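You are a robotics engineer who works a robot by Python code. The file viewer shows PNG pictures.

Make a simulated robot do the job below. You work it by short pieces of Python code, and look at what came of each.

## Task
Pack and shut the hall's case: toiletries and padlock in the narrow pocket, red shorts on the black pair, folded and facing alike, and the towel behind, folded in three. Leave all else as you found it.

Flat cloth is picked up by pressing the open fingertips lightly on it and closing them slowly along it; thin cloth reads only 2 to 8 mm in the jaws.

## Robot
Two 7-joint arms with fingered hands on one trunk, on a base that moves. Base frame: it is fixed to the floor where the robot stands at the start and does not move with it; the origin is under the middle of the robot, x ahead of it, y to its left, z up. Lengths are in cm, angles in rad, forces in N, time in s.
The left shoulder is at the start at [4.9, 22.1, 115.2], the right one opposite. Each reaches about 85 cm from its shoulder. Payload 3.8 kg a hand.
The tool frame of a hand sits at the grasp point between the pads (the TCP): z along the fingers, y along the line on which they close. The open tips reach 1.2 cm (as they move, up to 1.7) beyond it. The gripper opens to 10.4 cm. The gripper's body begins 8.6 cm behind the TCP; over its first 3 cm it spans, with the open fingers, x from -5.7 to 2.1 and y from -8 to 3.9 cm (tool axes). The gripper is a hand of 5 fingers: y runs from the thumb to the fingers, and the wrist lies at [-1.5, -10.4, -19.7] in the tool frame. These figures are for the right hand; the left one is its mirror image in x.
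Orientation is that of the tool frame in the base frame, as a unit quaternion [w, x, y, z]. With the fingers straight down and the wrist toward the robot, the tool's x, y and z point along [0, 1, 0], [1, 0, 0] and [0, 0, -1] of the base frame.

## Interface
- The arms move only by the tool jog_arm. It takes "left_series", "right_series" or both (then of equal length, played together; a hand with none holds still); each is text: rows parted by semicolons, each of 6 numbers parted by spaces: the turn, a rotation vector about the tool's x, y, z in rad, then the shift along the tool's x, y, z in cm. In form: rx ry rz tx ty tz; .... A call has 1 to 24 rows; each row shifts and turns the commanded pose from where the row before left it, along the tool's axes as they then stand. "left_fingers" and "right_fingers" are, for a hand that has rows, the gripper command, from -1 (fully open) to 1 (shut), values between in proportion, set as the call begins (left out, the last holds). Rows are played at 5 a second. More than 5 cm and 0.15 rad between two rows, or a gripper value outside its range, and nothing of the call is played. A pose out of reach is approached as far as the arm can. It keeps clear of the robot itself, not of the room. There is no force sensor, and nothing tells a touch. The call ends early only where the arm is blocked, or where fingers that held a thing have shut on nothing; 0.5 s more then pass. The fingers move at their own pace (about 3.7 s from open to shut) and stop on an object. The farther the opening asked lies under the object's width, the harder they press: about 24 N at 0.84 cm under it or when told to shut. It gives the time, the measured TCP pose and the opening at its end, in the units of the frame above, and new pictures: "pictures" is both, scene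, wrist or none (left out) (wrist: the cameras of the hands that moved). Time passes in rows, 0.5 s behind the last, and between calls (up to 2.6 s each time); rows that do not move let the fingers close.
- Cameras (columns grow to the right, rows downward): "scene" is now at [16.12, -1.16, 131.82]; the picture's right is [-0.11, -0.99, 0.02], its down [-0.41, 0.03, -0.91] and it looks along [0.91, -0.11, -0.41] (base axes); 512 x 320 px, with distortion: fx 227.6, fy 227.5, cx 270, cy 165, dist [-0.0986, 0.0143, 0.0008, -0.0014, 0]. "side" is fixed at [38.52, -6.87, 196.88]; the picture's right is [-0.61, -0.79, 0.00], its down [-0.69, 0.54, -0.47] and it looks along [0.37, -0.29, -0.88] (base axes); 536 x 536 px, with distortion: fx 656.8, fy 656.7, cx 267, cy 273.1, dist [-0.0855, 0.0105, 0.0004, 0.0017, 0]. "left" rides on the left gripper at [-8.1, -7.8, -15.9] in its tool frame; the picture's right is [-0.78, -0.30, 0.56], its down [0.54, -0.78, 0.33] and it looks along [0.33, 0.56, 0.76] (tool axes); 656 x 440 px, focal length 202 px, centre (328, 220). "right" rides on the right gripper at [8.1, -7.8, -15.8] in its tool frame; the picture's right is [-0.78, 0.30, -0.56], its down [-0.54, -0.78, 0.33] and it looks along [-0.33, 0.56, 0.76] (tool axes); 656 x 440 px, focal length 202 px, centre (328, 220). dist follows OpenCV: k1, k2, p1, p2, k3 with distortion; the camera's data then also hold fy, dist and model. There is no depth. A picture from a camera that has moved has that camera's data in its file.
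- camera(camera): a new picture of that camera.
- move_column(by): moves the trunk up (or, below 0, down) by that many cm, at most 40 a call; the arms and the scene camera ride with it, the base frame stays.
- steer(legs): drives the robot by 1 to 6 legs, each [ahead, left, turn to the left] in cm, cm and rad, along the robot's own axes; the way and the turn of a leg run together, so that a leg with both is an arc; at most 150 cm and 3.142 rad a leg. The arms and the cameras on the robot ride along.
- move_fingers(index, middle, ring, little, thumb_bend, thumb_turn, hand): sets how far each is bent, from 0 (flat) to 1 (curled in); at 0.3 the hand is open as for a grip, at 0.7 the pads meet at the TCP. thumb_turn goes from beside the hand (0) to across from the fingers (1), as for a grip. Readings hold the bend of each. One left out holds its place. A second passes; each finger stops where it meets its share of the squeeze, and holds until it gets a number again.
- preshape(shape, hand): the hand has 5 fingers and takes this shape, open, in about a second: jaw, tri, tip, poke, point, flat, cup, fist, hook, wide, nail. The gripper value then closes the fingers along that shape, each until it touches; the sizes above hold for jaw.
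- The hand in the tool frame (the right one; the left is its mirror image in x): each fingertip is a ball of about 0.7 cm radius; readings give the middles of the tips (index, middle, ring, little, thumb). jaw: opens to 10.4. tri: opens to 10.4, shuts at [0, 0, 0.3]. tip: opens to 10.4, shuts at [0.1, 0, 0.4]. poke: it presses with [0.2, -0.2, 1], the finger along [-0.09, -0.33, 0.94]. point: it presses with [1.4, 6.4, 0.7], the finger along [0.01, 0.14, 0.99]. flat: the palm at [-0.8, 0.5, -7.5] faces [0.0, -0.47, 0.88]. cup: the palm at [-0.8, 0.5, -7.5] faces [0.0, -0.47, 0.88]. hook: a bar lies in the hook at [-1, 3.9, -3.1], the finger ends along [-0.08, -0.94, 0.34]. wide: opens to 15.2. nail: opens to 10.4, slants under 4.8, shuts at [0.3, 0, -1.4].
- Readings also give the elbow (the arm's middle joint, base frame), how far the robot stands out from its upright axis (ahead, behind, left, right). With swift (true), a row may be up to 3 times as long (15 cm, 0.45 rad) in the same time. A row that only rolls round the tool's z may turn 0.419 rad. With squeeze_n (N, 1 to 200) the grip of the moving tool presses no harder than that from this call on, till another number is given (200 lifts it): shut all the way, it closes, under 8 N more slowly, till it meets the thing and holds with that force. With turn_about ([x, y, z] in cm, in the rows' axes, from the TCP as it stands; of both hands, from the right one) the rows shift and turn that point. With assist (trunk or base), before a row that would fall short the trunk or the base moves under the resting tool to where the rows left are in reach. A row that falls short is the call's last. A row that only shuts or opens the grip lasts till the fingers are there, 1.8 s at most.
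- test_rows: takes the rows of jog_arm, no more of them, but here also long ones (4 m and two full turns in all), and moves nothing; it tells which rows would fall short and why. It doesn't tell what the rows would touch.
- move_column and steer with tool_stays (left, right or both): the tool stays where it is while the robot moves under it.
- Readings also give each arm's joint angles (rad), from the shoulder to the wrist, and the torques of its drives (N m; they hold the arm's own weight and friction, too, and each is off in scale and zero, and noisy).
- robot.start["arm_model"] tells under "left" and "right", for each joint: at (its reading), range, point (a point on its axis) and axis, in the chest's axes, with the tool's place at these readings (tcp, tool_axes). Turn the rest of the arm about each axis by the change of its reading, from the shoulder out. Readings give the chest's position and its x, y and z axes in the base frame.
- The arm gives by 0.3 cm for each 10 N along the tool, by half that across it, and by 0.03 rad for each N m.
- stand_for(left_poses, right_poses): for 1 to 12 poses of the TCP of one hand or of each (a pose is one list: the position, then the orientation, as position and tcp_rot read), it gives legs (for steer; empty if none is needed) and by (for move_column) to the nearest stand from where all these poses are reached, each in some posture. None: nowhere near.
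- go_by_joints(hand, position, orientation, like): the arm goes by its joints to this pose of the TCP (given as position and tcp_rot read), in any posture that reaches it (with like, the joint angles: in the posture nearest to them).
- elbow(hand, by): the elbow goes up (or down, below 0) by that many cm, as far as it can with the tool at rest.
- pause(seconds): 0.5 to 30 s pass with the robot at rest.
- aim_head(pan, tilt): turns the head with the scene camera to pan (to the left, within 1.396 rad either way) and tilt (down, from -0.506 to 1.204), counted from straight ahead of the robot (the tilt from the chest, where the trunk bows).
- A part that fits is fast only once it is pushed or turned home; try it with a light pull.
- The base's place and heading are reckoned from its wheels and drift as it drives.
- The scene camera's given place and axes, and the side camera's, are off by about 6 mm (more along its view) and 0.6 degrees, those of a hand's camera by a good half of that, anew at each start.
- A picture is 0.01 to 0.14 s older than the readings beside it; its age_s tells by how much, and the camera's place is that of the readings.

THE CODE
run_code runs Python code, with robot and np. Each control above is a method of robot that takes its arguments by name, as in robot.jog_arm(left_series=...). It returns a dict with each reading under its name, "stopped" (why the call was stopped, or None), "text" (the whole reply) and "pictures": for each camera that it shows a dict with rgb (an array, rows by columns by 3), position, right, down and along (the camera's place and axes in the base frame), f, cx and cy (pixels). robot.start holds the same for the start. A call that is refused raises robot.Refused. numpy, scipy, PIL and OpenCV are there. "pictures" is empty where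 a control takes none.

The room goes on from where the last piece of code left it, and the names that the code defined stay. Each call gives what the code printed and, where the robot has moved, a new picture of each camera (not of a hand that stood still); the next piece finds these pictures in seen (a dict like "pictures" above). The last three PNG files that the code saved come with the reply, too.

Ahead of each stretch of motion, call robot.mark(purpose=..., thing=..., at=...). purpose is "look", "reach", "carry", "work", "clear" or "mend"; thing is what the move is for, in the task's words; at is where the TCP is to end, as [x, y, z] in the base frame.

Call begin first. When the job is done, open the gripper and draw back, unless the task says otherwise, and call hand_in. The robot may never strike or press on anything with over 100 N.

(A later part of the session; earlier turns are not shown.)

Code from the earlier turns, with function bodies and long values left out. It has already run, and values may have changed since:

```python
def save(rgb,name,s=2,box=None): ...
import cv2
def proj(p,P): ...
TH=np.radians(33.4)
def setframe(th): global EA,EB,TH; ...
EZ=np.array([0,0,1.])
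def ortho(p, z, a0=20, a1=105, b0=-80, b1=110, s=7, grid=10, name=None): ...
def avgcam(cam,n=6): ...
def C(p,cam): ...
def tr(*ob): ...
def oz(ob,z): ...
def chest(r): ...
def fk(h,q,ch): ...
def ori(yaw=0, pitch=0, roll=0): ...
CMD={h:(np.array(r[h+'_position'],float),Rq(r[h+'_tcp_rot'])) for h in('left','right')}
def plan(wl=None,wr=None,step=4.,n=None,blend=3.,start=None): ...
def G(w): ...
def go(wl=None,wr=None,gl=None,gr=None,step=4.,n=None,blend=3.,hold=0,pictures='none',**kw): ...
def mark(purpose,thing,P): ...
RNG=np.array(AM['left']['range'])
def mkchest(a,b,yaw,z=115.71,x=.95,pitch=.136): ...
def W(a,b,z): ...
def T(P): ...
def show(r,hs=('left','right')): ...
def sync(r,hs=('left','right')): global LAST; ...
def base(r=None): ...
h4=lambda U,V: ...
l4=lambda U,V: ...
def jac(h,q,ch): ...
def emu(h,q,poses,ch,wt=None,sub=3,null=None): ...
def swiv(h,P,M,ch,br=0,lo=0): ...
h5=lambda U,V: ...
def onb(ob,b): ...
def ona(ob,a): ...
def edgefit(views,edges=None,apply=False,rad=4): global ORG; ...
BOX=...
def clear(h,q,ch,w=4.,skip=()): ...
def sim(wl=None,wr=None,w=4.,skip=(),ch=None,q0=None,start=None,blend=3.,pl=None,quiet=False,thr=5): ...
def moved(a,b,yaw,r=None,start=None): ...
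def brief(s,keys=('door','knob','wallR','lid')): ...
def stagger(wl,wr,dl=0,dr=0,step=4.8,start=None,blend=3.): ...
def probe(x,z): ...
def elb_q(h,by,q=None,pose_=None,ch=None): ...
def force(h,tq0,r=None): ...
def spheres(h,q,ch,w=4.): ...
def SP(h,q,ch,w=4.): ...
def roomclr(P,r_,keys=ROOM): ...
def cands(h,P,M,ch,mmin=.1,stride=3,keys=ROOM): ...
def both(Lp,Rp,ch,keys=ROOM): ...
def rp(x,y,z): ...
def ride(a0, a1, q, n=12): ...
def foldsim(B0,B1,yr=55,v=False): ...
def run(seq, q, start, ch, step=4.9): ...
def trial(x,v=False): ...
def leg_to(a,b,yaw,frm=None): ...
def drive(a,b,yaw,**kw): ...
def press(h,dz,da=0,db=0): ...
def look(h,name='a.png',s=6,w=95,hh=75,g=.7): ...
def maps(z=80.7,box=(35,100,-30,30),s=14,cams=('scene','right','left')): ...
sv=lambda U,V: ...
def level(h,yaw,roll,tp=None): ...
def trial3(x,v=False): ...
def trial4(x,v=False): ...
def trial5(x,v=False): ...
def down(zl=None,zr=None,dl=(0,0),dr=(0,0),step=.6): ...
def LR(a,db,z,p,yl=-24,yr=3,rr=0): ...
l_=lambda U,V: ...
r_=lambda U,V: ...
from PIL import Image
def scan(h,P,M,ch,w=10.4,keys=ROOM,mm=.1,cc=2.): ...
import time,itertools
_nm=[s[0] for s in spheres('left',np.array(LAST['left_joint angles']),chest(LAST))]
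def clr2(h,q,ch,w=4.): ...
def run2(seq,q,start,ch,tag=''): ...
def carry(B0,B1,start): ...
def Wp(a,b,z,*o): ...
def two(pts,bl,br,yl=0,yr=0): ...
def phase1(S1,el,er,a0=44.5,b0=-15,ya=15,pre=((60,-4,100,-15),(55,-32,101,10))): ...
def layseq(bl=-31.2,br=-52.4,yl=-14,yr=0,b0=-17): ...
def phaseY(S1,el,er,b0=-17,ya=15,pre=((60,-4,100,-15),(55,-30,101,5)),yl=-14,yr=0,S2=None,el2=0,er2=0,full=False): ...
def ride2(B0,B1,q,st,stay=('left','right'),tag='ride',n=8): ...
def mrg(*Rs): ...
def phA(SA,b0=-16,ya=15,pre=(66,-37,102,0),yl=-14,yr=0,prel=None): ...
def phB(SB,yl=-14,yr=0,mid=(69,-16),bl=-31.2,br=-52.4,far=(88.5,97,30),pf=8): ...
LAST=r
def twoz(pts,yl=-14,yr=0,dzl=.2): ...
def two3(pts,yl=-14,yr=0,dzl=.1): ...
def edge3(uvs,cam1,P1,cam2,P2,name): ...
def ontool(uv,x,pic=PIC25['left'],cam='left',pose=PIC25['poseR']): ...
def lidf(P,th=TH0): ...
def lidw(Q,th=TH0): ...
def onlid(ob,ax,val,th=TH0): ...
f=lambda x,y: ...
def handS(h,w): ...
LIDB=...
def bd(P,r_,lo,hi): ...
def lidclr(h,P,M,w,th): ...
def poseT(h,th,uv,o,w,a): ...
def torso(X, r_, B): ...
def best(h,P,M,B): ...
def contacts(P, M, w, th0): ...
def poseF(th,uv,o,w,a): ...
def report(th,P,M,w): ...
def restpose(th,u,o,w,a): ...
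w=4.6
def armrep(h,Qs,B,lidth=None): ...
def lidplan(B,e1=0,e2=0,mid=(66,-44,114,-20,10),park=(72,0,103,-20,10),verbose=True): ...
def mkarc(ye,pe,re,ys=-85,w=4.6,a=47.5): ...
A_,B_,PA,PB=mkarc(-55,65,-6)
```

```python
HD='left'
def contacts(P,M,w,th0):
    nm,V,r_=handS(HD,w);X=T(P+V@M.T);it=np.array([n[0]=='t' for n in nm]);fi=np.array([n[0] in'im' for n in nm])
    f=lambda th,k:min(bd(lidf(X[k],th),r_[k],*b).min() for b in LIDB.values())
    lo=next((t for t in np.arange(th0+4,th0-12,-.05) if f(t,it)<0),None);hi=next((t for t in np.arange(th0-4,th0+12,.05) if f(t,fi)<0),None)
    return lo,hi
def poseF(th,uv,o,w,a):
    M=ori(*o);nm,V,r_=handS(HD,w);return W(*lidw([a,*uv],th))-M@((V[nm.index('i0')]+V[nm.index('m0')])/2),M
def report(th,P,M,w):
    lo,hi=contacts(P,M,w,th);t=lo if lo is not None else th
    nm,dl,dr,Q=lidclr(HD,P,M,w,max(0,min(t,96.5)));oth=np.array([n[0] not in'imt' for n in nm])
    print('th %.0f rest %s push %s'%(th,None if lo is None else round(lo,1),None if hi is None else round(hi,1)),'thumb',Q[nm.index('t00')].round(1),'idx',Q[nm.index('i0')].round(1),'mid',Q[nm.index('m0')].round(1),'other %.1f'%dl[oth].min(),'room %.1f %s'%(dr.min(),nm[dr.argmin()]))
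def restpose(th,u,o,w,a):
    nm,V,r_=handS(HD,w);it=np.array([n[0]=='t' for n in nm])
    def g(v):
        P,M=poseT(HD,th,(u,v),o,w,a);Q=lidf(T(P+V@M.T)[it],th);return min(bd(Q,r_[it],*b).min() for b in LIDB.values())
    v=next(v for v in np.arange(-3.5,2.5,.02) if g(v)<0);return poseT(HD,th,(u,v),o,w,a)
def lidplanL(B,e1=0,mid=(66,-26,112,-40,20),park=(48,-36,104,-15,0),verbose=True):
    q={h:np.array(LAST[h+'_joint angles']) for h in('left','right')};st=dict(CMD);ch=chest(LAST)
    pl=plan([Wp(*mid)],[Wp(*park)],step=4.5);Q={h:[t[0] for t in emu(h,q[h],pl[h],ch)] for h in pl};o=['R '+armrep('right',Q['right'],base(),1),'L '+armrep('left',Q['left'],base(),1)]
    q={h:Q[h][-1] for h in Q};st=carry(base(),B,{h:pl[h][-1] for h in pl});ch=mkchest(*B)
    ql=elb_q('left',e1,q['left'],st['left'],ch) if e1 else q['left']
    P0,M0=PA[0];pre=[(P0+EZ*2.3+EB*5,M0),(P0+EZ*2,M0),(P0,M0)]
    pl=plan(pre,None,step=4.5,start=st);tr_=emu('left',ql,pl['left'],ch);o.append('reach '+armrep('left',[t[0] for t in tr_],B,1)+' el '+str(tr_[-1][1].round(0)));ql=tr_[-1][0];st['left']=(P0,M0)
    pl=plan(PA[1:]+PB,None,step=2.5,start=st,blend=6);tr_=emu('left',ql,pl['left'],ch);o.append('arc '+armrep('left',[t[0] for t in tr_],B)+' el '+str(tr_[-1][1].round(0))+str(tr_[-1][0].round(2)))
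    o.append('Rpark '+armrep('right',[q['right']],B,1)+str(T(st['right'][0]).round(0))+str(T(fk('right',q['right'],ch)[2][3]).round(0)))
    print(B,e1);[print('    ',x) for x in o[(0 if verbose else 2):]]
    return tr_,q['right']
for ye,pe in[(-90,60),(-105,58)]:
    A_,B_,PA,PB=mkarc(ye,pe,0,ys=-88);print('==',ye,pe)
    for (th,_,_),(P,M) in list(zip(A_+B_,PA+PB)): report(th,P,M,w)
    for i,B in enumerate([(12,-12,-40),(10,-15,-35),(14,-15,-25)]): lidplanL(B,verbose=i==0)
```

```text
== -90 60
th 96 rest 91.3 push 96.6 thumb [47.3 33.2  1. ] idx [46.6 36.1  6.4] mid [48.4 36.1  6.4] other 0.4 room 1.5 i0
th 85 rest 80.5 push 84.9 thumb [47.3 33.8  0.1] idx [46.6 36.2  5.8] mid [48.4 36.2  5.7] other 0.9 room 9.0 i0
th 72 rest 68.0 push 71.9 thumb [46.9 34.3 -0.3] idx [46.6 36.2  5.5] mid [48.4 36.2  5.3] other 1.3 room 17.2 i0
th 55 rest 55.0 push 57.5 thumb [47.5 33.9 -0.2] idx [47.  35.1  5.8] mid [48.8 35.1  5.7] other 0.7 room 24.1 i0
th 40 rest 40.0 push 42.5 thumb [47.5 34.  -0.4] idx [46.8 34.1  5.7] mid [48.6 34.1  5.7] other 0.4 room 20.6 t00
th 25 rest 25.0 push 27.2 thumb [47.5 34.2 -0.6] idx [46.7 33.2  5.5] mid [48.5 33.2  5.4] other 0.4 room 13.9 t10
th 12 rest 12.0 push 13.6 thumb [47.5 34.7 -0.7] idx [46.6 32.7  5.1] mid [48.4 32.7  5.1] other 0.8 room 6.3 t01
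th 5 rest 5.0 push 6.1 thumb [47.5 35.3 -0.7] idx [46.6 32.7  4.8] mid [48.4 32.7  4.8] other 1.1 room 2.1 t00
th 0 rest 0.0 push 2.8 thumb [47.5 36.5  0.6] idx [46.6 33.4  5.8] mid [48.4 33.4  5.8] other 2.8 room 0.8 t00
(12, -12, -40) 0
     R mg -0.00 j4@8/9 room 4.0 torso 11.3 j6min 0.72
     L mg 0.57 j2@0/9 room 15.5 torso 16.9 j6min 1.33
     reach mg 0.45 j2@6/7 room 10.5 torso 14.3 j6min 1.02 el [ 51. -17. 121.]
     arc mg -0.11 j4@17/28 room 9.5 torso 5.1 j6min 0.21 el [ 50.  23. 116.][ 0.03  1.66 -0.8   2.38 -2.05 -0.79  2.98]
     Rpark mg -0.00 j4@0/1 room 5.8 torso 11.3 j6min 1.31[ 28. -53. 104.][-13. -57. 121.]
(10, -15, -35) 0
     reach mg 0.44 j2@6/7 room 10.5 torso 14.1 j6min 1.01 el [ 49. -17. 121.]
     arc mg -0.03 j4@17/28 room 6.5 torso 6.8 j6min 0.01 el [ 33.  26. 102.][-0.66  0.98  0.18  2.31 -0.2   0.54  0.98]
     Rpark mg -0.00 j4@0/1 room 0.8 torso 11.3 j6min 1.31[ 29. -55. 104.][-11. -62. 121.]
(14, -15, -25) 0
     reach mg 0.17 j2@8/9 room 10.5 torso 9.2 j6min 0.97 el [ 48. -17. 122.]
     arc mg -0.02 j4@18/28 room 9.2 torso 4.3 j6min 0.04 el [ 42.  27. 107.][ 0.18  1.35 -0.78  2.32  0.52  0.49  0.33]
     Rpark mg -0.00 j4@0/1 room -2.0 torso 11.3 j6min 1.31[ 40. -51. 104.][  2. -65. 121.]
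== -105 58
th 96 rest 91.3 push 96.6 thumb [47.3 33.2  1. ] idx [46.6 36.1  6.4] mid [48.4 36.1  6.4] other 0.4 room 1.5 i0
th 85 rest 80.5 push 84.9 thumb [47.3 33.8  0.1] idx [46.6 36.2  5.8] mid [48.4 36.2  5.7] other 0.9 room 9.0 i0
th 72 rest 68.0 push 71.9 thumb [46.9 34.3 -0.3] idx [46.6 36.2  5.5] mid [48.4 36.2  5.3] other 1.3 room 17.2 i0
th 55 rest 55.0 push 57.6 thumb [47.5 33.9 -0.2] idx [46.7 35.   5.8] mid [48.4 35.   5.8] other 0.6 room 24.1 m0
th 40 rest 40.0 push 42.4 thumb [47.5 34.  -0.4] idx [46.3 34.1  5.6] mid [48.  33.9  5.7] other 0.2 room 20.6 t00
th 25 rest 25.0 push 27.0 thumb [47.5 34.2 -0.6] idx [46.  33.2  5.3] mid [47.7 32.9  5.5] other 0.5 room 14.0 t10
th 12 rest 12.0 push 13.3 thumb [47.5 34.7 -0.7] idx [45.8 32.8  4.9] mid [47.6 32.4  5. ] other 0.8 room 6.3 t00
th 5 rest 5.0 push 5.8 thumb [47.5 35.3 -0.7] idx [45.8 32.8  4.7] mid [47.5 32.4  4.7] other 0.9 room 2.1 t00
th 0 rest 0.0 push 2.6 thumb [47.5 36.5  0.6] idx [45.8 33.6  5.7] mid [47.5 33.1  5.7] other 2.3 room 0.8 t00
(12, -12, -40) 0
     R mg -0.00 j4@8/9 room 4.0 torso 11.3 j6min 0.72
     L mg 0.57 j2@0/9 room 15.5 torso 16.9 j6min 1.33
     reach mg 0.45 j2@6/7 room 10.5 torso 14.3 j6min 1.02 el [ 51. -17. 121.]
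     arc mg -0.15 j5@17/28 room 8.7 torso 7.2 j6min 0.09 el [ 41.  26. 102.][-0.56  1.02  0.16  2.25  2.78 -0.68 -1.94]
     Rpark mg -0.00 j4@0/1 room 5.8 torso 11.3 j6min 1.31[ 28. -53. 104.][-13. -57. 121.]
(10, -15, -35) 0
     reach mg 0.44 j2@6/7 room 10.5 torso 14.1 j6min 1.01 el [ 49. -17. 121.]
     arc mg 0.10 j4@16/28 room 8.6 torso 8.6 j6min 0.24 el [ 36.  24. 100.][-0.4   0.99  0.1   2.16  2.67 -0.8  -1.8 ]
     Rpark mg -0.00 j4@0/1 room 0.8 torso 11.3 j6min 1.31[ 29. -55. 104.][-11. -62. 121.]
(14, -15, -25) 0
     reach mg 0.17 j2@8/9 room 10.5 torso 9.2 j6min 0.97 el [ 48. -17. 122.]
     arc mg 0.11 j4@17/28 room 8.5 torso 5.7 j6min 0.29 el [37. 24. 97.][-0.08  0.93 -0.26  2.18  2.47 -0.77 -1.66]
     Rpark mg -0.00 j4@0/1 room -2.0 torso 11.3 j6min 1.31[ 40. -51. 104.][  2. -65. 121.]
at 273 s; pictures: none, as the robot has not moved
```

```python
HD='right'
def mkarc(ye,pe,re,ys=-80,w=4.6,a=48.,fr=(.36,.64,.86,.97)):
    A_=[(96.5,(36.5,3.1),(ys,27,-3)),(85,(36.5,2.9),(ys,33,-3)),(72,(36.5,2.9),(ys+5,41,-4))]
    f=lambda t:(ys+5+(ye-ys-5)*t,41+(pe-41)*t,-4+(re+4)*t)
    B_=[(55,33.9,f(fr[0])),(40,34,f(fr[1])),(25,34.4,f(fr[2])),(12,35.2,f(fr[3])),(5,35.8,f(1)),(0,36.5,f(1))]
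    return A_,B_,[poseF(th,uv,o,w,a) for th,uv,o in A_],[restpose(th,u,o,w,a) for th,u,o in B_]
q00={h:np.array(LAST[h+'_joint angles']) for h in('left','right')}
MID=(66,-44,114,-20,10);pl0=plan(None,[Wp(*MID)],step=4.5);qmid=emu('right',q00['right'],pl0['right'],chest(LAST))[-1][0]
def quick(B,e1,PA,PB):
    st=carry(base(),B,{'right':pl0['right'][-1]});ch=mkchest(*B)
    qr=elb_q('right',e1,qmid,st['right'],ch) if e1 else qmid
    P0,M0=PA[0];pl=plan(None,[(P0+EZ*3+EB*8,ori(-70,24,0)),(P0+EZ*2.3+EB*2,M0),(P0,M0)],step=4.9,start=st)
    Q=[t[0] for t in emu('right',qr,pl['right'],ch,sub=2)];pl=plan(None,PA[1:]+PB,step=4.9,start={'right':(P0,M0)},blend=6);Q=np.array(Q+[t[0] for t in emu('right',Q[-1],pl['right'],ch,sub=2)])
    m=np.minimum(Q-RNG[:,0],RNG[:,1]-Q);m[:,3]=np.minimum(m[:,3],Q[:,3]-.25)
    return round(float(m.min()),2),int(m.min(0).argmin())+1,int(m.min(1).argmin()),len(Q)
res=[];t=time.time()
for o in[(-45,55,-8),(-38,55,-12),(-45,62,-8)]:
    A_,B_,PA,PB=mkarc(*o);print('==',o)
    for (th,_,_),(P,M) in list(zip(A_+B_,PA+PB))[::1]: report(th,P,M,w)
    for B in itertools.product((-5,-2,1),(-2,2),(-22,-14)):
        for e1 in(0,-4): res.append((quick(B,e1,PA,PB),o,B,e1))
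res.sort(key=lambda x:-x[0][0]);[print(x) for x in res[:14]];print([x for x in res if x[3]==0][:5],time.time()-t)
```

```text
== (-45, 55, -8)
th 96 rest 91.5 push 96.5 thumb [47.1 33.2  1. ] idx [48.9 36.   6.2] mid [47.1 36.1  6.4] other 0.5 room 1.4 m0
th 85 rest 80.6 push 84.8 thumb [47.1 33.8  0.2] idx [48.9 36.1  5.6] mid [47.1 36.2  5.9] other 0.9 room 8.9 m0
th 72 rest 68.1 push 71.8 thumb [46.8 34.2 -0.2] idx [48.9 36.2  5.2] mid [47.1 36.2  5.6] other 1.1 room 17.1 m0
th 55 rest 55.0 push 56.5 thumb [48.  33.9 -0.2] idx [50.7 35.4  5.1] mid [49.  35.1  5.7] other 0.4 room 24.2 m0
th 40 rest 40.0 push 41.2 thumb [48.  34.  -0.4] idx [51.  34.7  4.9] mid [49.4 34.2  5.6] other 0.6 room 20.7 t00
th 25 rest 25.0 push 25.8 thumb [48.  34.4 -0.6] idx [51.1 34.3  4.7] mid [49.7 33.5  5.2] other 0.6 room 14.1 t02
th 12 rest 12.0 push 12.5 thumb [48.  35.2 -0.7] idx [51.2 34.2  4.5] mid [49.8 33.2  4.8] other 0.5 room 6.4 t00
th 5 rest 5.0 push 5.5 thumb [48.  35.8 -0.6] idx [51.2 34.3  4.5] mid [49.8 33.2  4.7] other 0.6 room 2.3 t00
th 0 rest 0.0 push 1.8 thumb [48.  36.5  0.4] idx [51.2 34.5  5.3] mid [49.8 33.4  5.5] other 1.6 room 0.7 t00
== (-38, 55, -12)
th 96 rest 91.5 push 96.5 thumb [47.1 33.2  1. ] idx [48.9 36.   6.2] mid [47.1 36.1  6.4] other 0.5 room 1.4 m0
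th 85 rest 80.6 push 84.8 thumb [47.1 33.8  0.2] idx [48.9 36.1  5.6] mid [47.1 36.2  5.9] other 0.9 room 8.9 m0
th 72 rest 68.1 push 71.8 thumb [46.8 34.2 -0.2] idx [48.9 36.2  5.2] mid [47.1 36.2  5.6] other 1.1 room 17.1 m0
th 55 rest 55.0 push 56.4 thumb [48.  33.9 -0.2] idx [50.8 35.4  5. ] mid [49.2 35.2  5.7] other 0.4 room 24.2 m0
th 40 rest 40.0 push 40.9 thumb [48.  34.  -0.4] idx [51.2 34.9  4.8] mid [49.7 34.3  5.5] other 0.7 room 20.7 t00
th 25 rest 25.0 push 25.6 thumb [48.  34.4 -0.6] idx [51.4 34.6  4.5] mid [50.  33.7  5.1] other 0.7 room 14.1 t02
th 12 rest 12.0 push 12.4 thumb [48.  35.2 -0.7] idx [51.4 34.5  4.4] mid [50.1 33.5  4.8] other 0.5 room 6.4 t00
th 5 rest 5.0 push 5.4 thumb [48.  35.8 -0.6] idx [51.4 34.6  4.4] mid [50.1 33.5  4.7] other 0.7 room 2.3 t00
th 0 rest 0.0 push 1.7 thumb [48.  36.5  0.4] idx [51.4 34.9  5.3] mid [50.1 33.7  5.5] other 1.7 room 0.7 t00
== (-45, 62, -8)
th 96 rest 91.5 push 96.5 thumb [47.1 33.2  1. ] idx [48.9 36.   6.2] mid [47.1 36.1  6.4] other 0.5 room 1.4 m0
th 85 rest 80.6 push 84.8 thumb [47.1 33.8  0.2] idx [48.9 36.1  5.6] mid [47.1 36.2  5.9] other 0.9 room 8.9 m0
th 72 rest 68.1 push 71.8 thumb [46.8 34.2 -0.2] idx [48.9 36.2  5.2] mid [47.1 36.2  5.6] other 1.1 room 17.1 m0
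th 55 rest 55.0 push 56.7 thumb [48.  33.9 -0.2] idx [50.6 35.6  5.1] mid [48.9 35.4  5.7] other 0.4 room 24.3 m0
th 40 rest 40.0 push 41.3 thumb [48.  34.  -0.4] idx [50.8 35.2  5. ] mid [49.2 34.6  5.7] other 0.4 room 20.8 t00
th 25 rest 25.0 push 26.2 thumb [48.  34.4 -0.6] idx [50.8 34.8  4.9] mid [49.3 34.   5.4] other 0.8 room 13.9 t10
th 12 rest 12.0 push 13.0 thumb [48.  35.2 -0.7] idx [50.8 34.7  4.8] mid [49.3 33.7  5.1] other 0.6 room 6.4 t02
th 5 rest 5.0 push 6.1 thumb [48.  35.8 -0.6] idx [50.7 34.7  4.8] mid [49.3 33.7  5. ] other 0.7 room 2.3 t00
th 0 rest 0.0 push 2.8 thumb [48.  36.5  0.6] idx [50.7 35.   5.9] mid [49.3 33.9  6. ] other 1.8 room 0.9 t00
((0.17, 6, 23, 24), (-38, 55, -12), (-5, -2, -22), -4)
((0.14, 6, 23, 24), (-45, 55, -8), (-5, -2, -22), -4)
((0.11, 6, 23, 24), (-38, 55, -12), (-2, 2, -22), -4)
((0.09, 6, 25, 26), (-38, 55, -12), (-5, 2, -14), -4)
((0.09, 6, 23, 24), (-38, 55, -12), (-2, -2, -22), -4)
((0.08, 6, 23, 24), (-45, 55, -8), (-2, 2, -22), -4)
((0.07, 2, 23, 24), (-45, 55, -8), (1, -2, -22), 0)
((0.06, 6, 25, 26), (-45, 55, -8), (-5, 2, -14), -4)
((0.06, 6, 23, 24), (-45, 55, -8), (-2, -2, -22), -4)
((0.06, 6, 25, 26), (-38, 55, -12), (-5, -2, -14), -4)
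((0.06, 3, 23, 24), (-38, 55, -12), (1, -2, -22), 0)
((0.06, 6, 23, 24), (-45, 62, -8), (-5, -2, -22), -4)
((0.05, 3, 25, 26), (-45, 55, -8), (-2, -2, -14), 0)
((0.05, 3, 23, 24), (-45, 55, -8), (1, 2, -22), 0)
[((0.07, 2, 23, 24), (-45, 55, -8), (1, -2, -22), 0), ((0.06, 3, 23, 24), (-38, 55, -12), (1, -2, -22), 0), ((0.05, 3, 25, 26), (-45, 55, -8), (-2, -2, -14), 0), ((0.05, 3, 23, 24), (-45, 55, -8), (1, 2, -22), 0), ((0.04, 2, 23, 24), (-45, 55, -8), (-2, -2, -22), 0)] 4.342780828475952
at 273 s; pictures: none, as the robot has not moved
```

```python
print(T([0,0,0]),np.degrees(TH),robot.start.get('stands out'))
res=[]
for o,w_ in[((-38,48,-12),5.2),((-32,50,-16),5.2),((-38,42,-12),5.6),((-30,42,-18),5.6)]:
    A_,B_,PA,PB=mkarc(*o,w=w_,a=48.5);print('==',o,w_)
    for (th,_,_),(P,M) in list(zip(A_+B_,PA+PB))[::1]: report(th,P,M,w_)
    for B in [(4,-2,-18),(1,-1,-18),(-2,0,-18),(1,-2,-24)]:
        for e1 in(0,-2.5): res.append((quick(B,e1,PA,PB),o,B,e1))
res.sort(key=lambda x:-x[0][0]);[print(x) for x in res[:24]]
```

```text
[0. 0. 0.] 34.098807750462036 [56.0, 35.0, 44.0, 54.0]
== (-38, 48, -12) 5.2
th 96 rest 90.3 push 96.4 thumb [47.5 32.9  1.1] idx [49.4 35.9  6.9] mid [47.6 36.   7.2] other 0.4 room 1.4 m0
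th 85 rest 79.4 push 84.7 thumb [47.5 33.5  0.3] idx [49.4 36.   6.3] mid [47.6 36.1  6.6] other 0.7 room 8.9 m0
th 72 rest 67.1 push 71.7 thumb [47.2 34.  -0.2] idx [49.4 36.1  5.8] mid [47.6 36.1  6.2] other 1.0 room 17.1 m0
th 55 rest 55.0 push 57.2 thumb [48.5 33.9 -0.3] idx [51.6 35.3  5.6] mid [50.  35.   6.2] other 0.7 room 23.7 m0
th 40 rest 40.0 push 41.6 thumb [48.5 34.  -0.5] idx [52.2 34.5  5.1] mid [50.7 33.9  5.9] other 1.2 room 20.8 t00
th 25 rest 25.0 push 25.9 thumb [48.5 34.4 -0.7] idx [52.5 34.   4.7] mid [51.2 33.1  5.4] other 0.7 room 14.0 t00
th 12 rest 12.0 push 12.4 thumb [48.5 35.2 -0.8] idx [52.7 34.   4.4] mid [51.4 32.9  4.9] other 0.7 room 6.4 t00
th 5 rest 5.0 push 5.4 thumb [48.5 35.8 -0.6] idx [52.7 34.   4.4] mid [51.4 32.8  4.8] other 0.9 room 2.3 t00
th 0 rest 0.0 push 1.4 thumb [48.5 36.5  0.2] idx [52.7 34.3  5. ] mid [51.4 33.1  5.3] other 1.7 room 0.6 t00
== (-32, 50, -16) 5.2
th 96 rest 90.3 push 96.4 thumb [47.5 32.9  1.1] idx [49.4 35.9  6.9] mid [47.6 36.   7.2] other 0.4 room 1.4 m0
th 85 rest 79.4 push 84.7 thumb [47.5 33.5  0.3] idx [49.4 36.   6.3] mid [47.6 36.1  6.6] other 0.7 room 8.9 m0
th 72 rest 67.1 push 71.7 thumb [47.2 34.  -0.2] idx [49.4 36.1  5.8] mid [47.6 36.1  6.2] other 1.0 room 17.1 m0
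th 55 rest 55.0 push 57.1 thumb [48.5 33.9 -0.3] idx [51.7 35.4  5.5] mid [50.1 35.2  6.2] other 0.7 room 23.8 m0
th 40 rest 40.0 push 41.4 thumb [48.5 34.  -0.5] idx [52.3 34.8  5. ] mid [50.9 34.2  5.8] other 1.1 room 20.8 t00
th 25 rest 25.0 push 25.8 thumb [48.5 34.4 -0.7] idx [52.7 34.5  4.6] mid [51.3 33.5  5.4] other 0.8 room 14.1 t00
th 12 rest 12.0 push 12.5 thumb [48.5 35.2 -0.7] idx [52.8 34.5  4.5] mid [51.5 33.3  5. ] other 0.8 room 6.4 t00
th 5 rest 5.0 push 5.5 thumb [48.5 35.8 -0.6] idx [52.8 34.5  4.5] mid [51.6 33.3  4.9] other 1.0 room 2.3 t00
th 0 rest 0.0 push 1.6 thumb [48.5 36.5  0.3] idx [52.8 34.8  5.2] mid [51.6 33.5  5.5] other 1.8 room 0.6 t00
== (-38, 42, -12) 5.6
th 96 rest 89.8 push 96.4 thumb [47.4 32.7  1.1] idx [49.4 35.8  7.2] mid [47.6 35.9  7.5] other 0.3 room 1.4 m0
th 85 rest 78.6 push 84.7 thumb [47.5 33.4  0.4] idx [49.4 35.9  6.8] mid [47.6 36.   7.1] other 0.7 room 8.9 m0
th 72 rest 66.4 push 71.7 thumb [47.1 33.9 -0.2] idx [49.4 36.1  6.3] mid [47.6 36.   6.7] other 0.9 room 17.1 m0
th 55 rest 55.0 push 57.7 thumb [48.5 33.9 -0.3] idx [51.8 35.1  5.9] mid [50.2 34.9  6.6] other 0.9 room 23.3 m0
th 40 rest 40.0 push 41.9 thumb [48.5 34.  -0.6] idx [52.6 34.1  5.3] mid [51.1 33.5  6.1] other 1.2 room 20.8 t00
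th 25 rest 25.0 push 25.7 thumb [48.5 34.4 -0.9] idx [53.  33.5  4.6] mid [51.7 32.6  5.3] other 0.8 room 13.9 t00
th 12 rest 12.0 push 12.1 thumb [48.5 35.2 -0.8] idx [53.2 33.4  4.2] mid [52.  32.3  4.7] other 0.9 room 6.3 t00
th 5 rest 5.0 push 4.9 thumb [48.5 35.8 -0.7] idx [53.3 33.5  4.1] mid [52.  32.3  4.5] other 1.1 room 2.3 t00
th 0 rest 0.0 push 0.6 thumb [48.5 36.5 -0. ] idx [53.3 33.8  4.6] mid [52.  32.6  4.8] other 1.7 room 0.5 t00
== (-30, 42, -18) 5.6
th 96 rest 89.8 push 96.4 thumb [47.4 32.7  1.1] idx [49.4 35.8  7.2] mid [47.6 35.9  7.5] other 0.3 room 1.4 m0
th 85 rest 78.6 push 84.7 thumb [47.5 33.4  0.4] idx [49.4 35.9  6.8] mid [47.6 36.   7.1] other 0.7 room 8.9 m0
th 72 rest 66.4 push 71.7 thumb [47.1 33.9 -0.2] idx [49.4 36.1  6.3] mid [47.6 36.   6.7] other 0.9 room 17.1 m0
th 55 rest 55.0 push 57.5 thumb [48.5 33.9 -0.3] idx [52.1 35.2  5.8] mid [50.5 34.9  6.5] other 0.9 room 23.5 m0
th 40 rest 40.0 push 41.5 thumb [48.5 34.  -0.6] idx [52.9 34.3  5.1] mid [51.5 33.7  5.9] other 1.3 room 20.8 t00
th 25 rest 25.0 push 25.3 thumb [48.5 34.4 -0.8] idx [53.4 34.   4.3] mid [52.1 33.   5.2] other 0.9 room 13.9 t00
th 12 rest 12.0 push 11.7 thumb [48.5 35.2 -0.8] idx [53.6 34.   4. ] mid [52.4 32.9  4.7] other 1.0 room 6.3 t00
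th 5 rest 5.0 push 4.8 thumb [48.5 35.8 -0.6] idx [53.7 34.2  4. ] mid [52.5 32.9  4.6] other 1.2 room 2.3 t00
th 0 rest 0.0 push 0.5 thumb [48.5 36.5 -0. ] idx [53.7 34.5  4.5] mid [52.5 33.2  4.9] other 1.8 room 0.5 t00
((0.24, 3, 23, 24), (-38, 42, -12), (1, -2, -24), -2.5)
((0.22, 3, 23, 24), (-30, 42, -18), (1, -2, -24), -2.5)
((0.21, 6, 24, 25), (-38, 42, -12), (1, -1, -18), -2.5)
((0.21, 3, 24, 25), (-38, 42, -12), (-2, 0, -18), -2.5)
((0.21, 3, 24, 25), (-30, 42, -18), (1, -1, -18), -2.5)
((0.2, 6, 23, 24), (-38, 48, -12), (1, -2, -24), -2.5)
((0.19, 3, 24, 25), (-30, 42, -18), (-2, 0, -18), -2.5)
((0.17, 3, 24, 25), (-38, 48, -12), (-2, 0, -18), -2.5)
((0.17, 3, 23, 24), (-32, 50, -16), (1, -2, -24), -2.5)
((0.15, 3, 24, 25), (-32, 50, -16), (-2, 0, -18), -2.5)
((0.15, 6, 24, 25), (-30, 42, -18), (4, -2, -18), -2.5)
((0.14, 3, 23, 24), (-38, 42, -12), (1, -2, -24), 0)
((0.13, 6, 24, 25), (-38, 42, -12), (4, -2, -18), -2.5)
((0.12, 6, 24, 25), (-38, 48, -12), (1, -1, -18), -2.5)
((0.12, 3, 23, 24), (-30, 42, -18), (1, -2, -24), 0)
((0.11, 6, 24, 25), (-32, 50, -16), (1, -1, -18), -2.5)
((0.1, 2, 23, 24), (-38, 48, -12), (1, -2, -24), 0)
((0.09, 3, 24, 25), (-38, 48, -12), (1, -1, -18), 0)
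((0.09, 3, 11, 25), (-38, 42, -12), (1, -1, -18), 0)
((0.09, 3, 12, 25), (-38, 42, -12), (-2, 0, -18), 0)
((0.09, 3, 11, 25), (-30, 42, -18), (1, -1, -18), 0)
((0.08, 3, 10, 25), (-38, 48, -12), (4, -2, -18), 0)
((0.08, 3, 10, 25), (-32, 50, -16), (4, -2, -18), 0)
((0.08, 3, 23, 24), (-32, 50, -16), (1, -2, -24), 0)
at 273 s; pictures: none, as the robot has not moved
```

```python
w=5.2;A_,B_,PA,PB=mkarc(-39,47,-12,w=w,a=48.3);SC=(1,-2,-23.)
q={h:np.array(LAST[h+'_joint angles']) for h in('left','right')}
wl=[Wp(73,-22,100,-16,12),Wp(73,3,102,-10,15)];wr=[Wp(73,-49,104,-6,3),Wp(68,-42,119,-35,14)]
s_=sim(wl,wr,w=w,thr=6)
q1,st1,R=ride2(base(),SC,s_['q'],s_['start'],stay=('left',));print(R,T(st1['right'][0]),q1)
ch=mkchest(*SC);P0,M0=PA[0]
s2=sim(None,[(P0+EZ*3+EB*6,ori(-74,25,-2)),(P0+EZ*2.3+EB*1.5,M0),(P0,M0)],w=w,ch=ch,q0=q1,start=st1,thr=6)
s3=sim(None,PA[1:]+PB,w=w,ch=ch,q0=s2['q'],start=s2['start'],skip=('lid0','lid1','lid2','lid3','lid4','lid5'),thr=6,blend=6)
print(leg_to(*SC))
```

```text
left n 17 margin 0.29 j4@16 end q [ 1.47  1.21 -1.22  2.22  0.77 -1.3   1.14] elbow [ 45.53  37.06 113.4 ] {'caseL': (5.7, 'tip', 0)}
right n 17 margin 0.27 j1@16 end q [ 2.7   0.69 -2.26  1.71  1.44 -1.19  1.27] elbow [ 24.79 -47.91 134.46] {'lid': (3.4, 'wr', 0)}
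arm-arm (6.8, 'cam', 'cam', 0)
{'mg': (0.27, 'ride', 'r', 1), 'rc': (5.3, 'ride', 'l', ('el', 'door')), 'aa': (99,)} [ 47.24 -45.66 119.  ] {'left': array([ 1.5 ,  1.09, -1.23,  1.71,  0.8 , -1.14,  0.93]), 'right': array([ 2.7 ,  0.69, -2.26,  1.71,  1.44, -1.19,  1.27])}
right n 11 margin 0.13 j3@10 end q [ 2.53  0.41 -2.43  1.05  1.31 -1.41  1.38] elbow [ 11.76 -41.39 133.8 ] {'wallR': (1.4, 'tip', 10), 'lid': (-0.0, 'tip', 10)}
arm-arm (27.2, 'sh', 'sh', 0)
right n 28 margin 0.11 j3@27 end q [ 2.16 -0.28 -2.46  1.75  0.92 -1.71  2.47] elbow [ 24.43 -25.13 125.25] {'wallR': (2.3, 'tip', 0), 'caseL': (0.5, 'tip', 27), 'div': (5.6, 'tip', 27)}
arm-arm (9.8, 'cam', 'cam', 16)
[-15.32, -1.72, -0.1423]
at 273 s; pictures: none, as the robot has not moved
```

```python
mark('reach','lid of the case',PA[0][0])
r=go(wl,wr,gl=-1,gr=G(w),step=4.2)
p1=avgcam('scene',3);save(p1['rgb'],'a.png',4,(220,70,500,320))
q={h:np.array(LAST[h+'_joint angles']) for h in('left','right')}
q1,st1,R=ride2(base(),SC,q,dict(CMD),stay=('left',));print(R)
```

```text
t 275.9 stopped None
  left tcp [ 73.02   3.03 101.94] err [ 0.02  0.03 -0.06] 0.003 w 9.74 elbow [ 45.47  37.2  113.5 ] q [ 1.49  1.22 -1.24  2.22  0.78 -1.29  1.14] tq [ 8.89  0.57  4.2   1.15 -0.9   0.2  -0.04]
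  right tcp [ 67.98 -42.02 119.02] err [-0.02 -0.02  0.02] 0.008 w 5.11 elbow [ 25.71 -49.42 131.99] q [ 2.58  0.75 -2.09  1.7   1.36 -1.29  1.25] tq [17.54 -4.04  6.51 -4.56 -1.12  0.37 -0.13]
{'mg': (0.36, 'ride', 'l', 4), 'rc': (5.3, 'ride', 'l', ('el', 'door')), 'aa': (99,)}
at 278 s; pictures: scene, right, left, side, a.png
```

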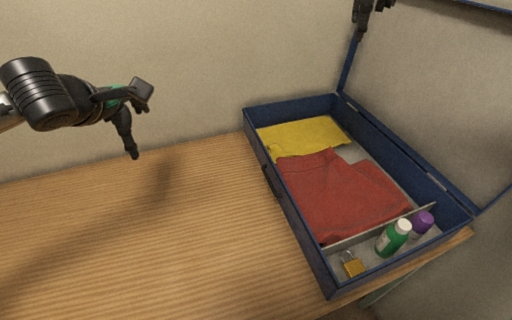

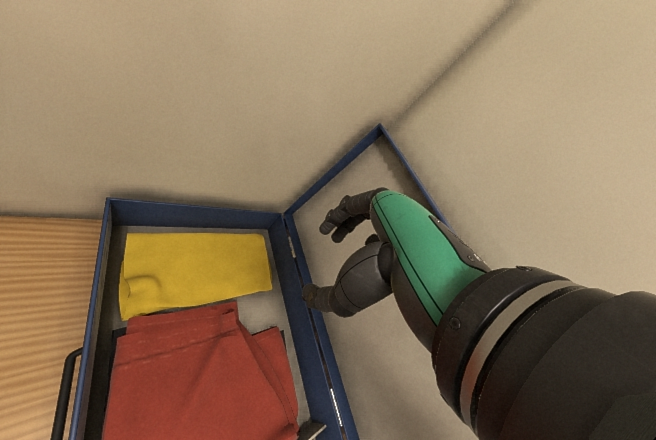

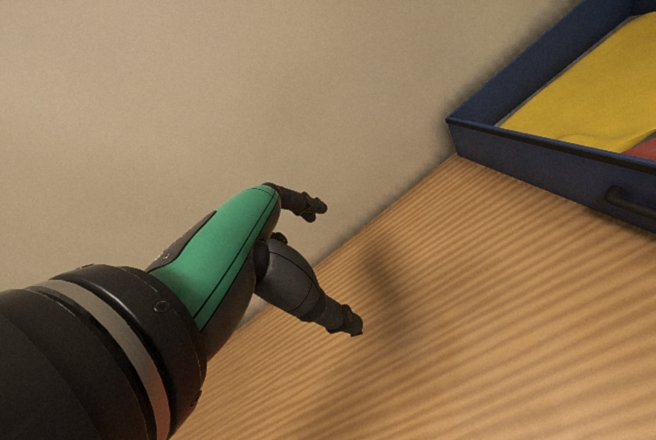

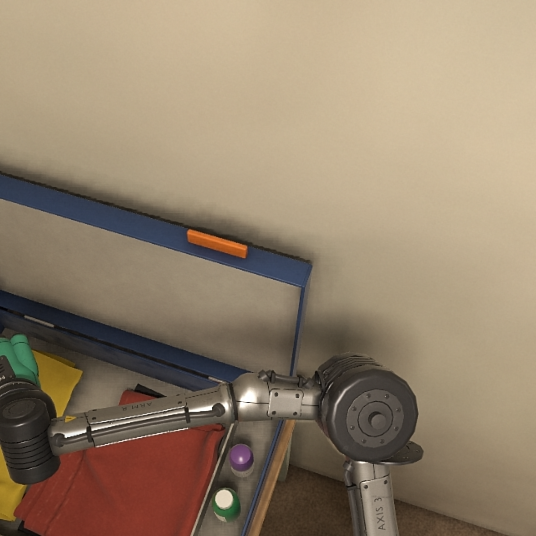

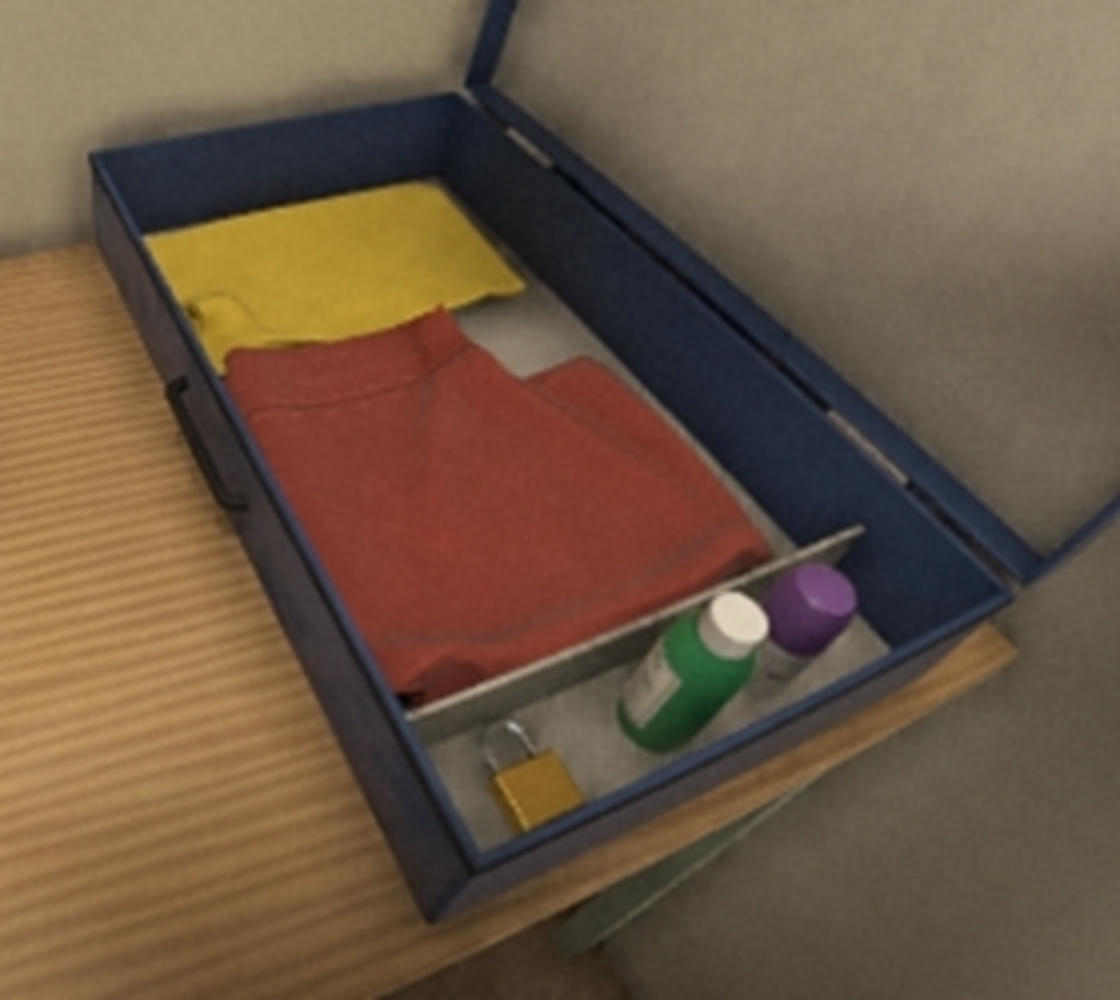

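```python
pL=avgcam('left',4);pR=avgcam('right',4);p1=avgcam('scene',6)
g=lambda im:np.clip(255*(np.asarray(im)/255.)**.7,0,255)
save(g(pR['rgb']),'a.png',7,(100,215,290,340));save(g(pL['rgb']),'b.png',7,(480,60,656,180));save(g(p1['rgb']),'c.png',11,(245,105,355,175))
```

```text
at 287 s; pictures: a.png, b.png, c.png
```

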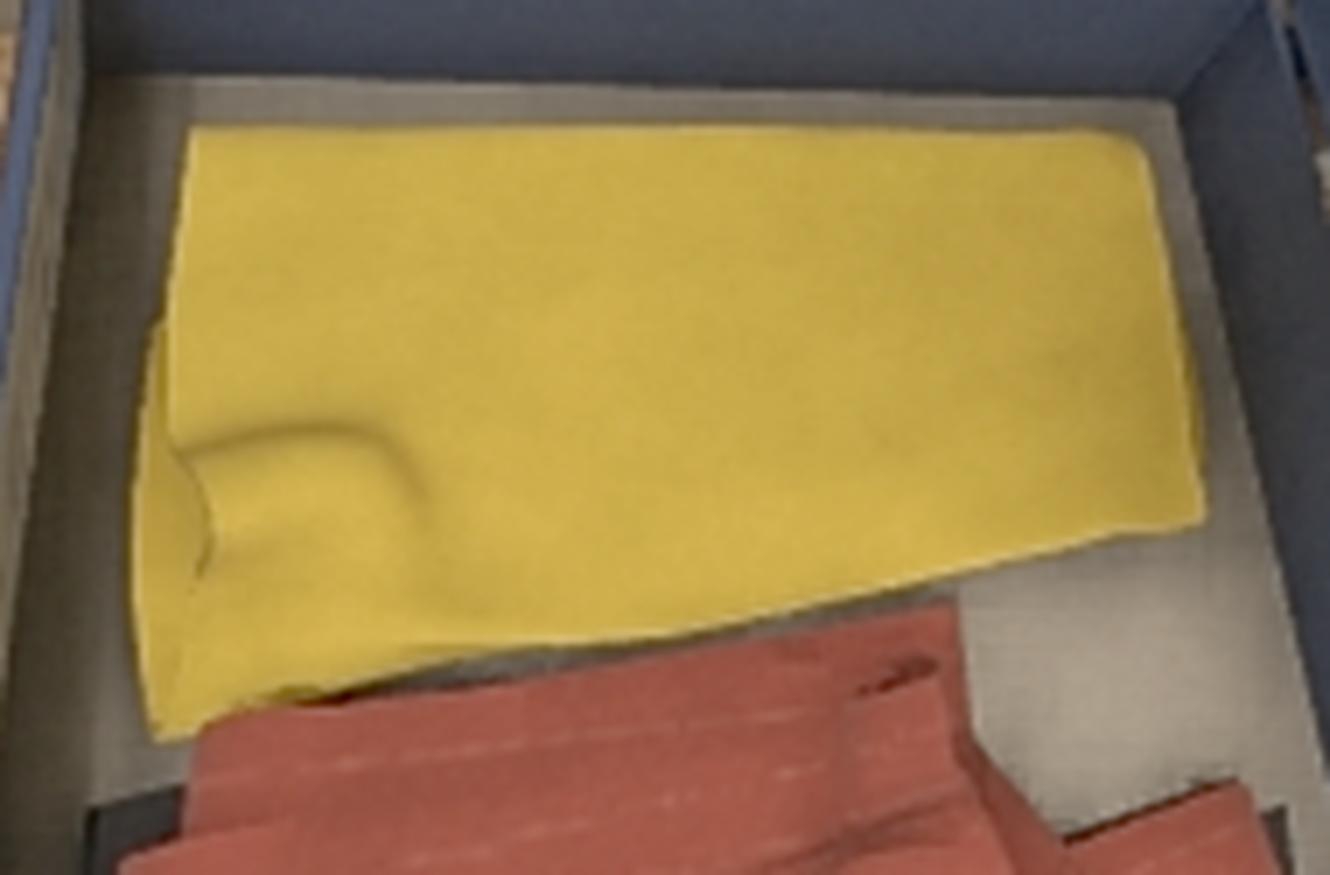

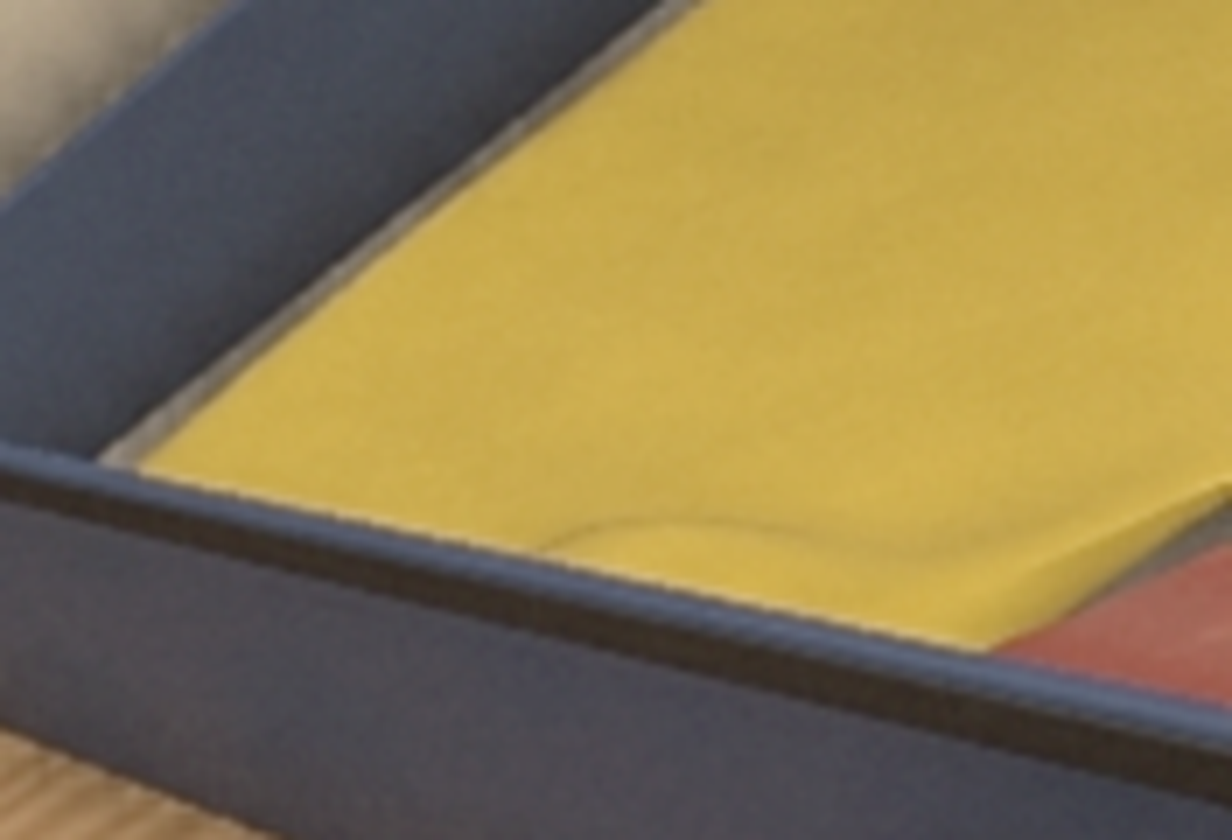

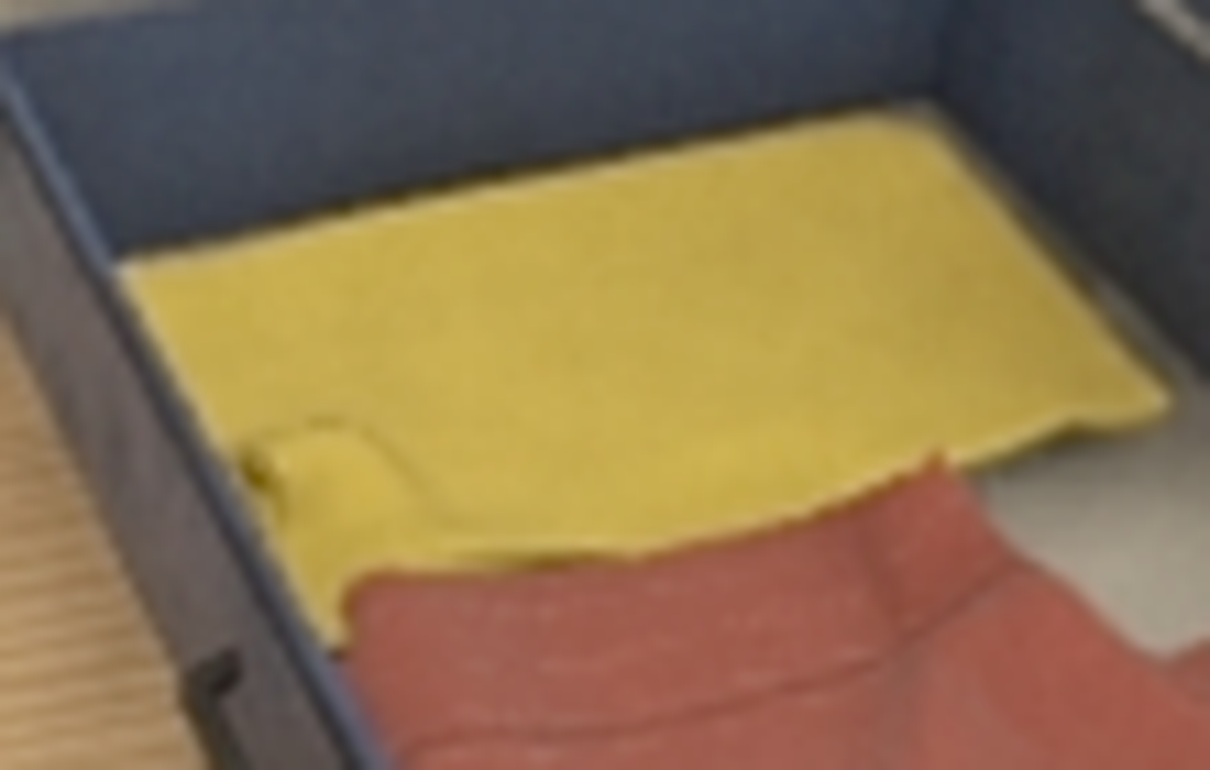

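```python
for nm,(x,y) in {'flap leaves':(160,322),'near left':(155,740),'far left':(192,128),'near right':(1205,522),'far right':(1140,145),'hump edge':(214,530)}.items():
    print(nm,oz(('right',pR,(100+x/7-.5,215+y/7-.5)),81.5))
print('hump',tr(('right',pR,(100+214/7-.5,215+520/7-.5)),('scene',p1,(245+268/11-.5,105+452/11-.5))))
ortho(C(pR,'right'),81.5,68,96,-60,-22,s=30,grid=5,name='a.png')
```

```text
flap leaves [ 84.75 -26.92  81.5 ]
near left [ 73.72 -27.61  81.5 ]
far left [ 90.8  -27.16  81.5 ]
near right [ 74.17 -55.93  81.5 ]
far right [ 90.54 -56.47  81.5 ]
hump edge [ 78.77 -28.34  81.5 ]
hump (array([ 78.26, -28.07,  84.48]), [0.29, 0.29], array([80.54, 20.63, 84.48]))
at 287 s; pictures: a.png
```

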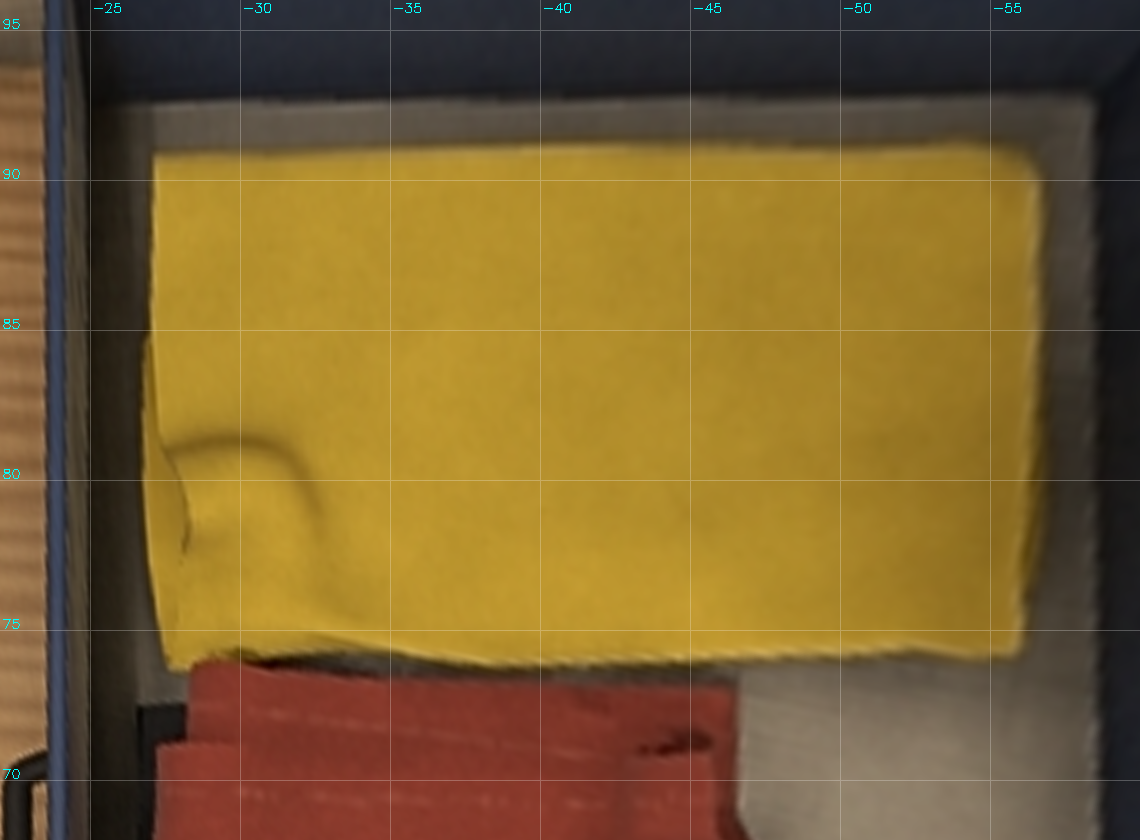

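```python
pR=avgcam('right',12);pL=avgcam('left',8)
def hc(p,cam,name,z=81.6):
    q=C(p,cam);a0,a1,b0,b1,s=70,94,-59,-24,30
    aa=a1-(np.arange(int((a1-a0)*s))+.5)/s; bb=b1-(np.arange(int((b1-b0)*s))+.5)/s;B,A=np.meshgrid(bb,aa)
    uv=proj(q,(A[...,None]*EA+B[...,None]*EB+z*EZ).reshape(-1,3)).reshape(A.shape+(2,)).astype('float32')
    im=cv2.remap(np.asarray(p['rgb'],'float32'),uv[...,0],uv[...,1],cv2.INTER_CUBIC);g=im[...,0]+im[...,1];m=((im[...,1]-im[...,2])>35).astype('float32')
    m=cv2.erode(m,np.ones((7,7)));lo=cv2.GaussianBlur(g*m,(0,0),70)/np.maximum(cv2.GaussianBlur(m,(0,0),70),1e-3);sm=cv2.GaussianBlur(g*m,(0,0),6)/np.maximum(cv2.GaussianBlur(m,(0,0),6),1e-3)
    o=np.clip(128+(sm/lo-1)*3500,0,255)*m;o=np.repeat(o[...,None],3,-1).astype('uint8')
    for a in range(70,95,5): cv2.putText(o,str(a),(2,int((a1-a)*s)),0,.6,(0,255,255),1);cv2.line(o,(30,int((a1-a)*s)),(60,int((a1-a)*s)),(0,255,255),1)
    Image.fromarray(o).save(name)
hc(pR,'right','a.png');hc(pL,'left','b.png');save(g(pR['rgb']),'c.png',12,(108,225,168,330))
```

```text
at 299 s; pictures: a.png, b.png, c.png
```

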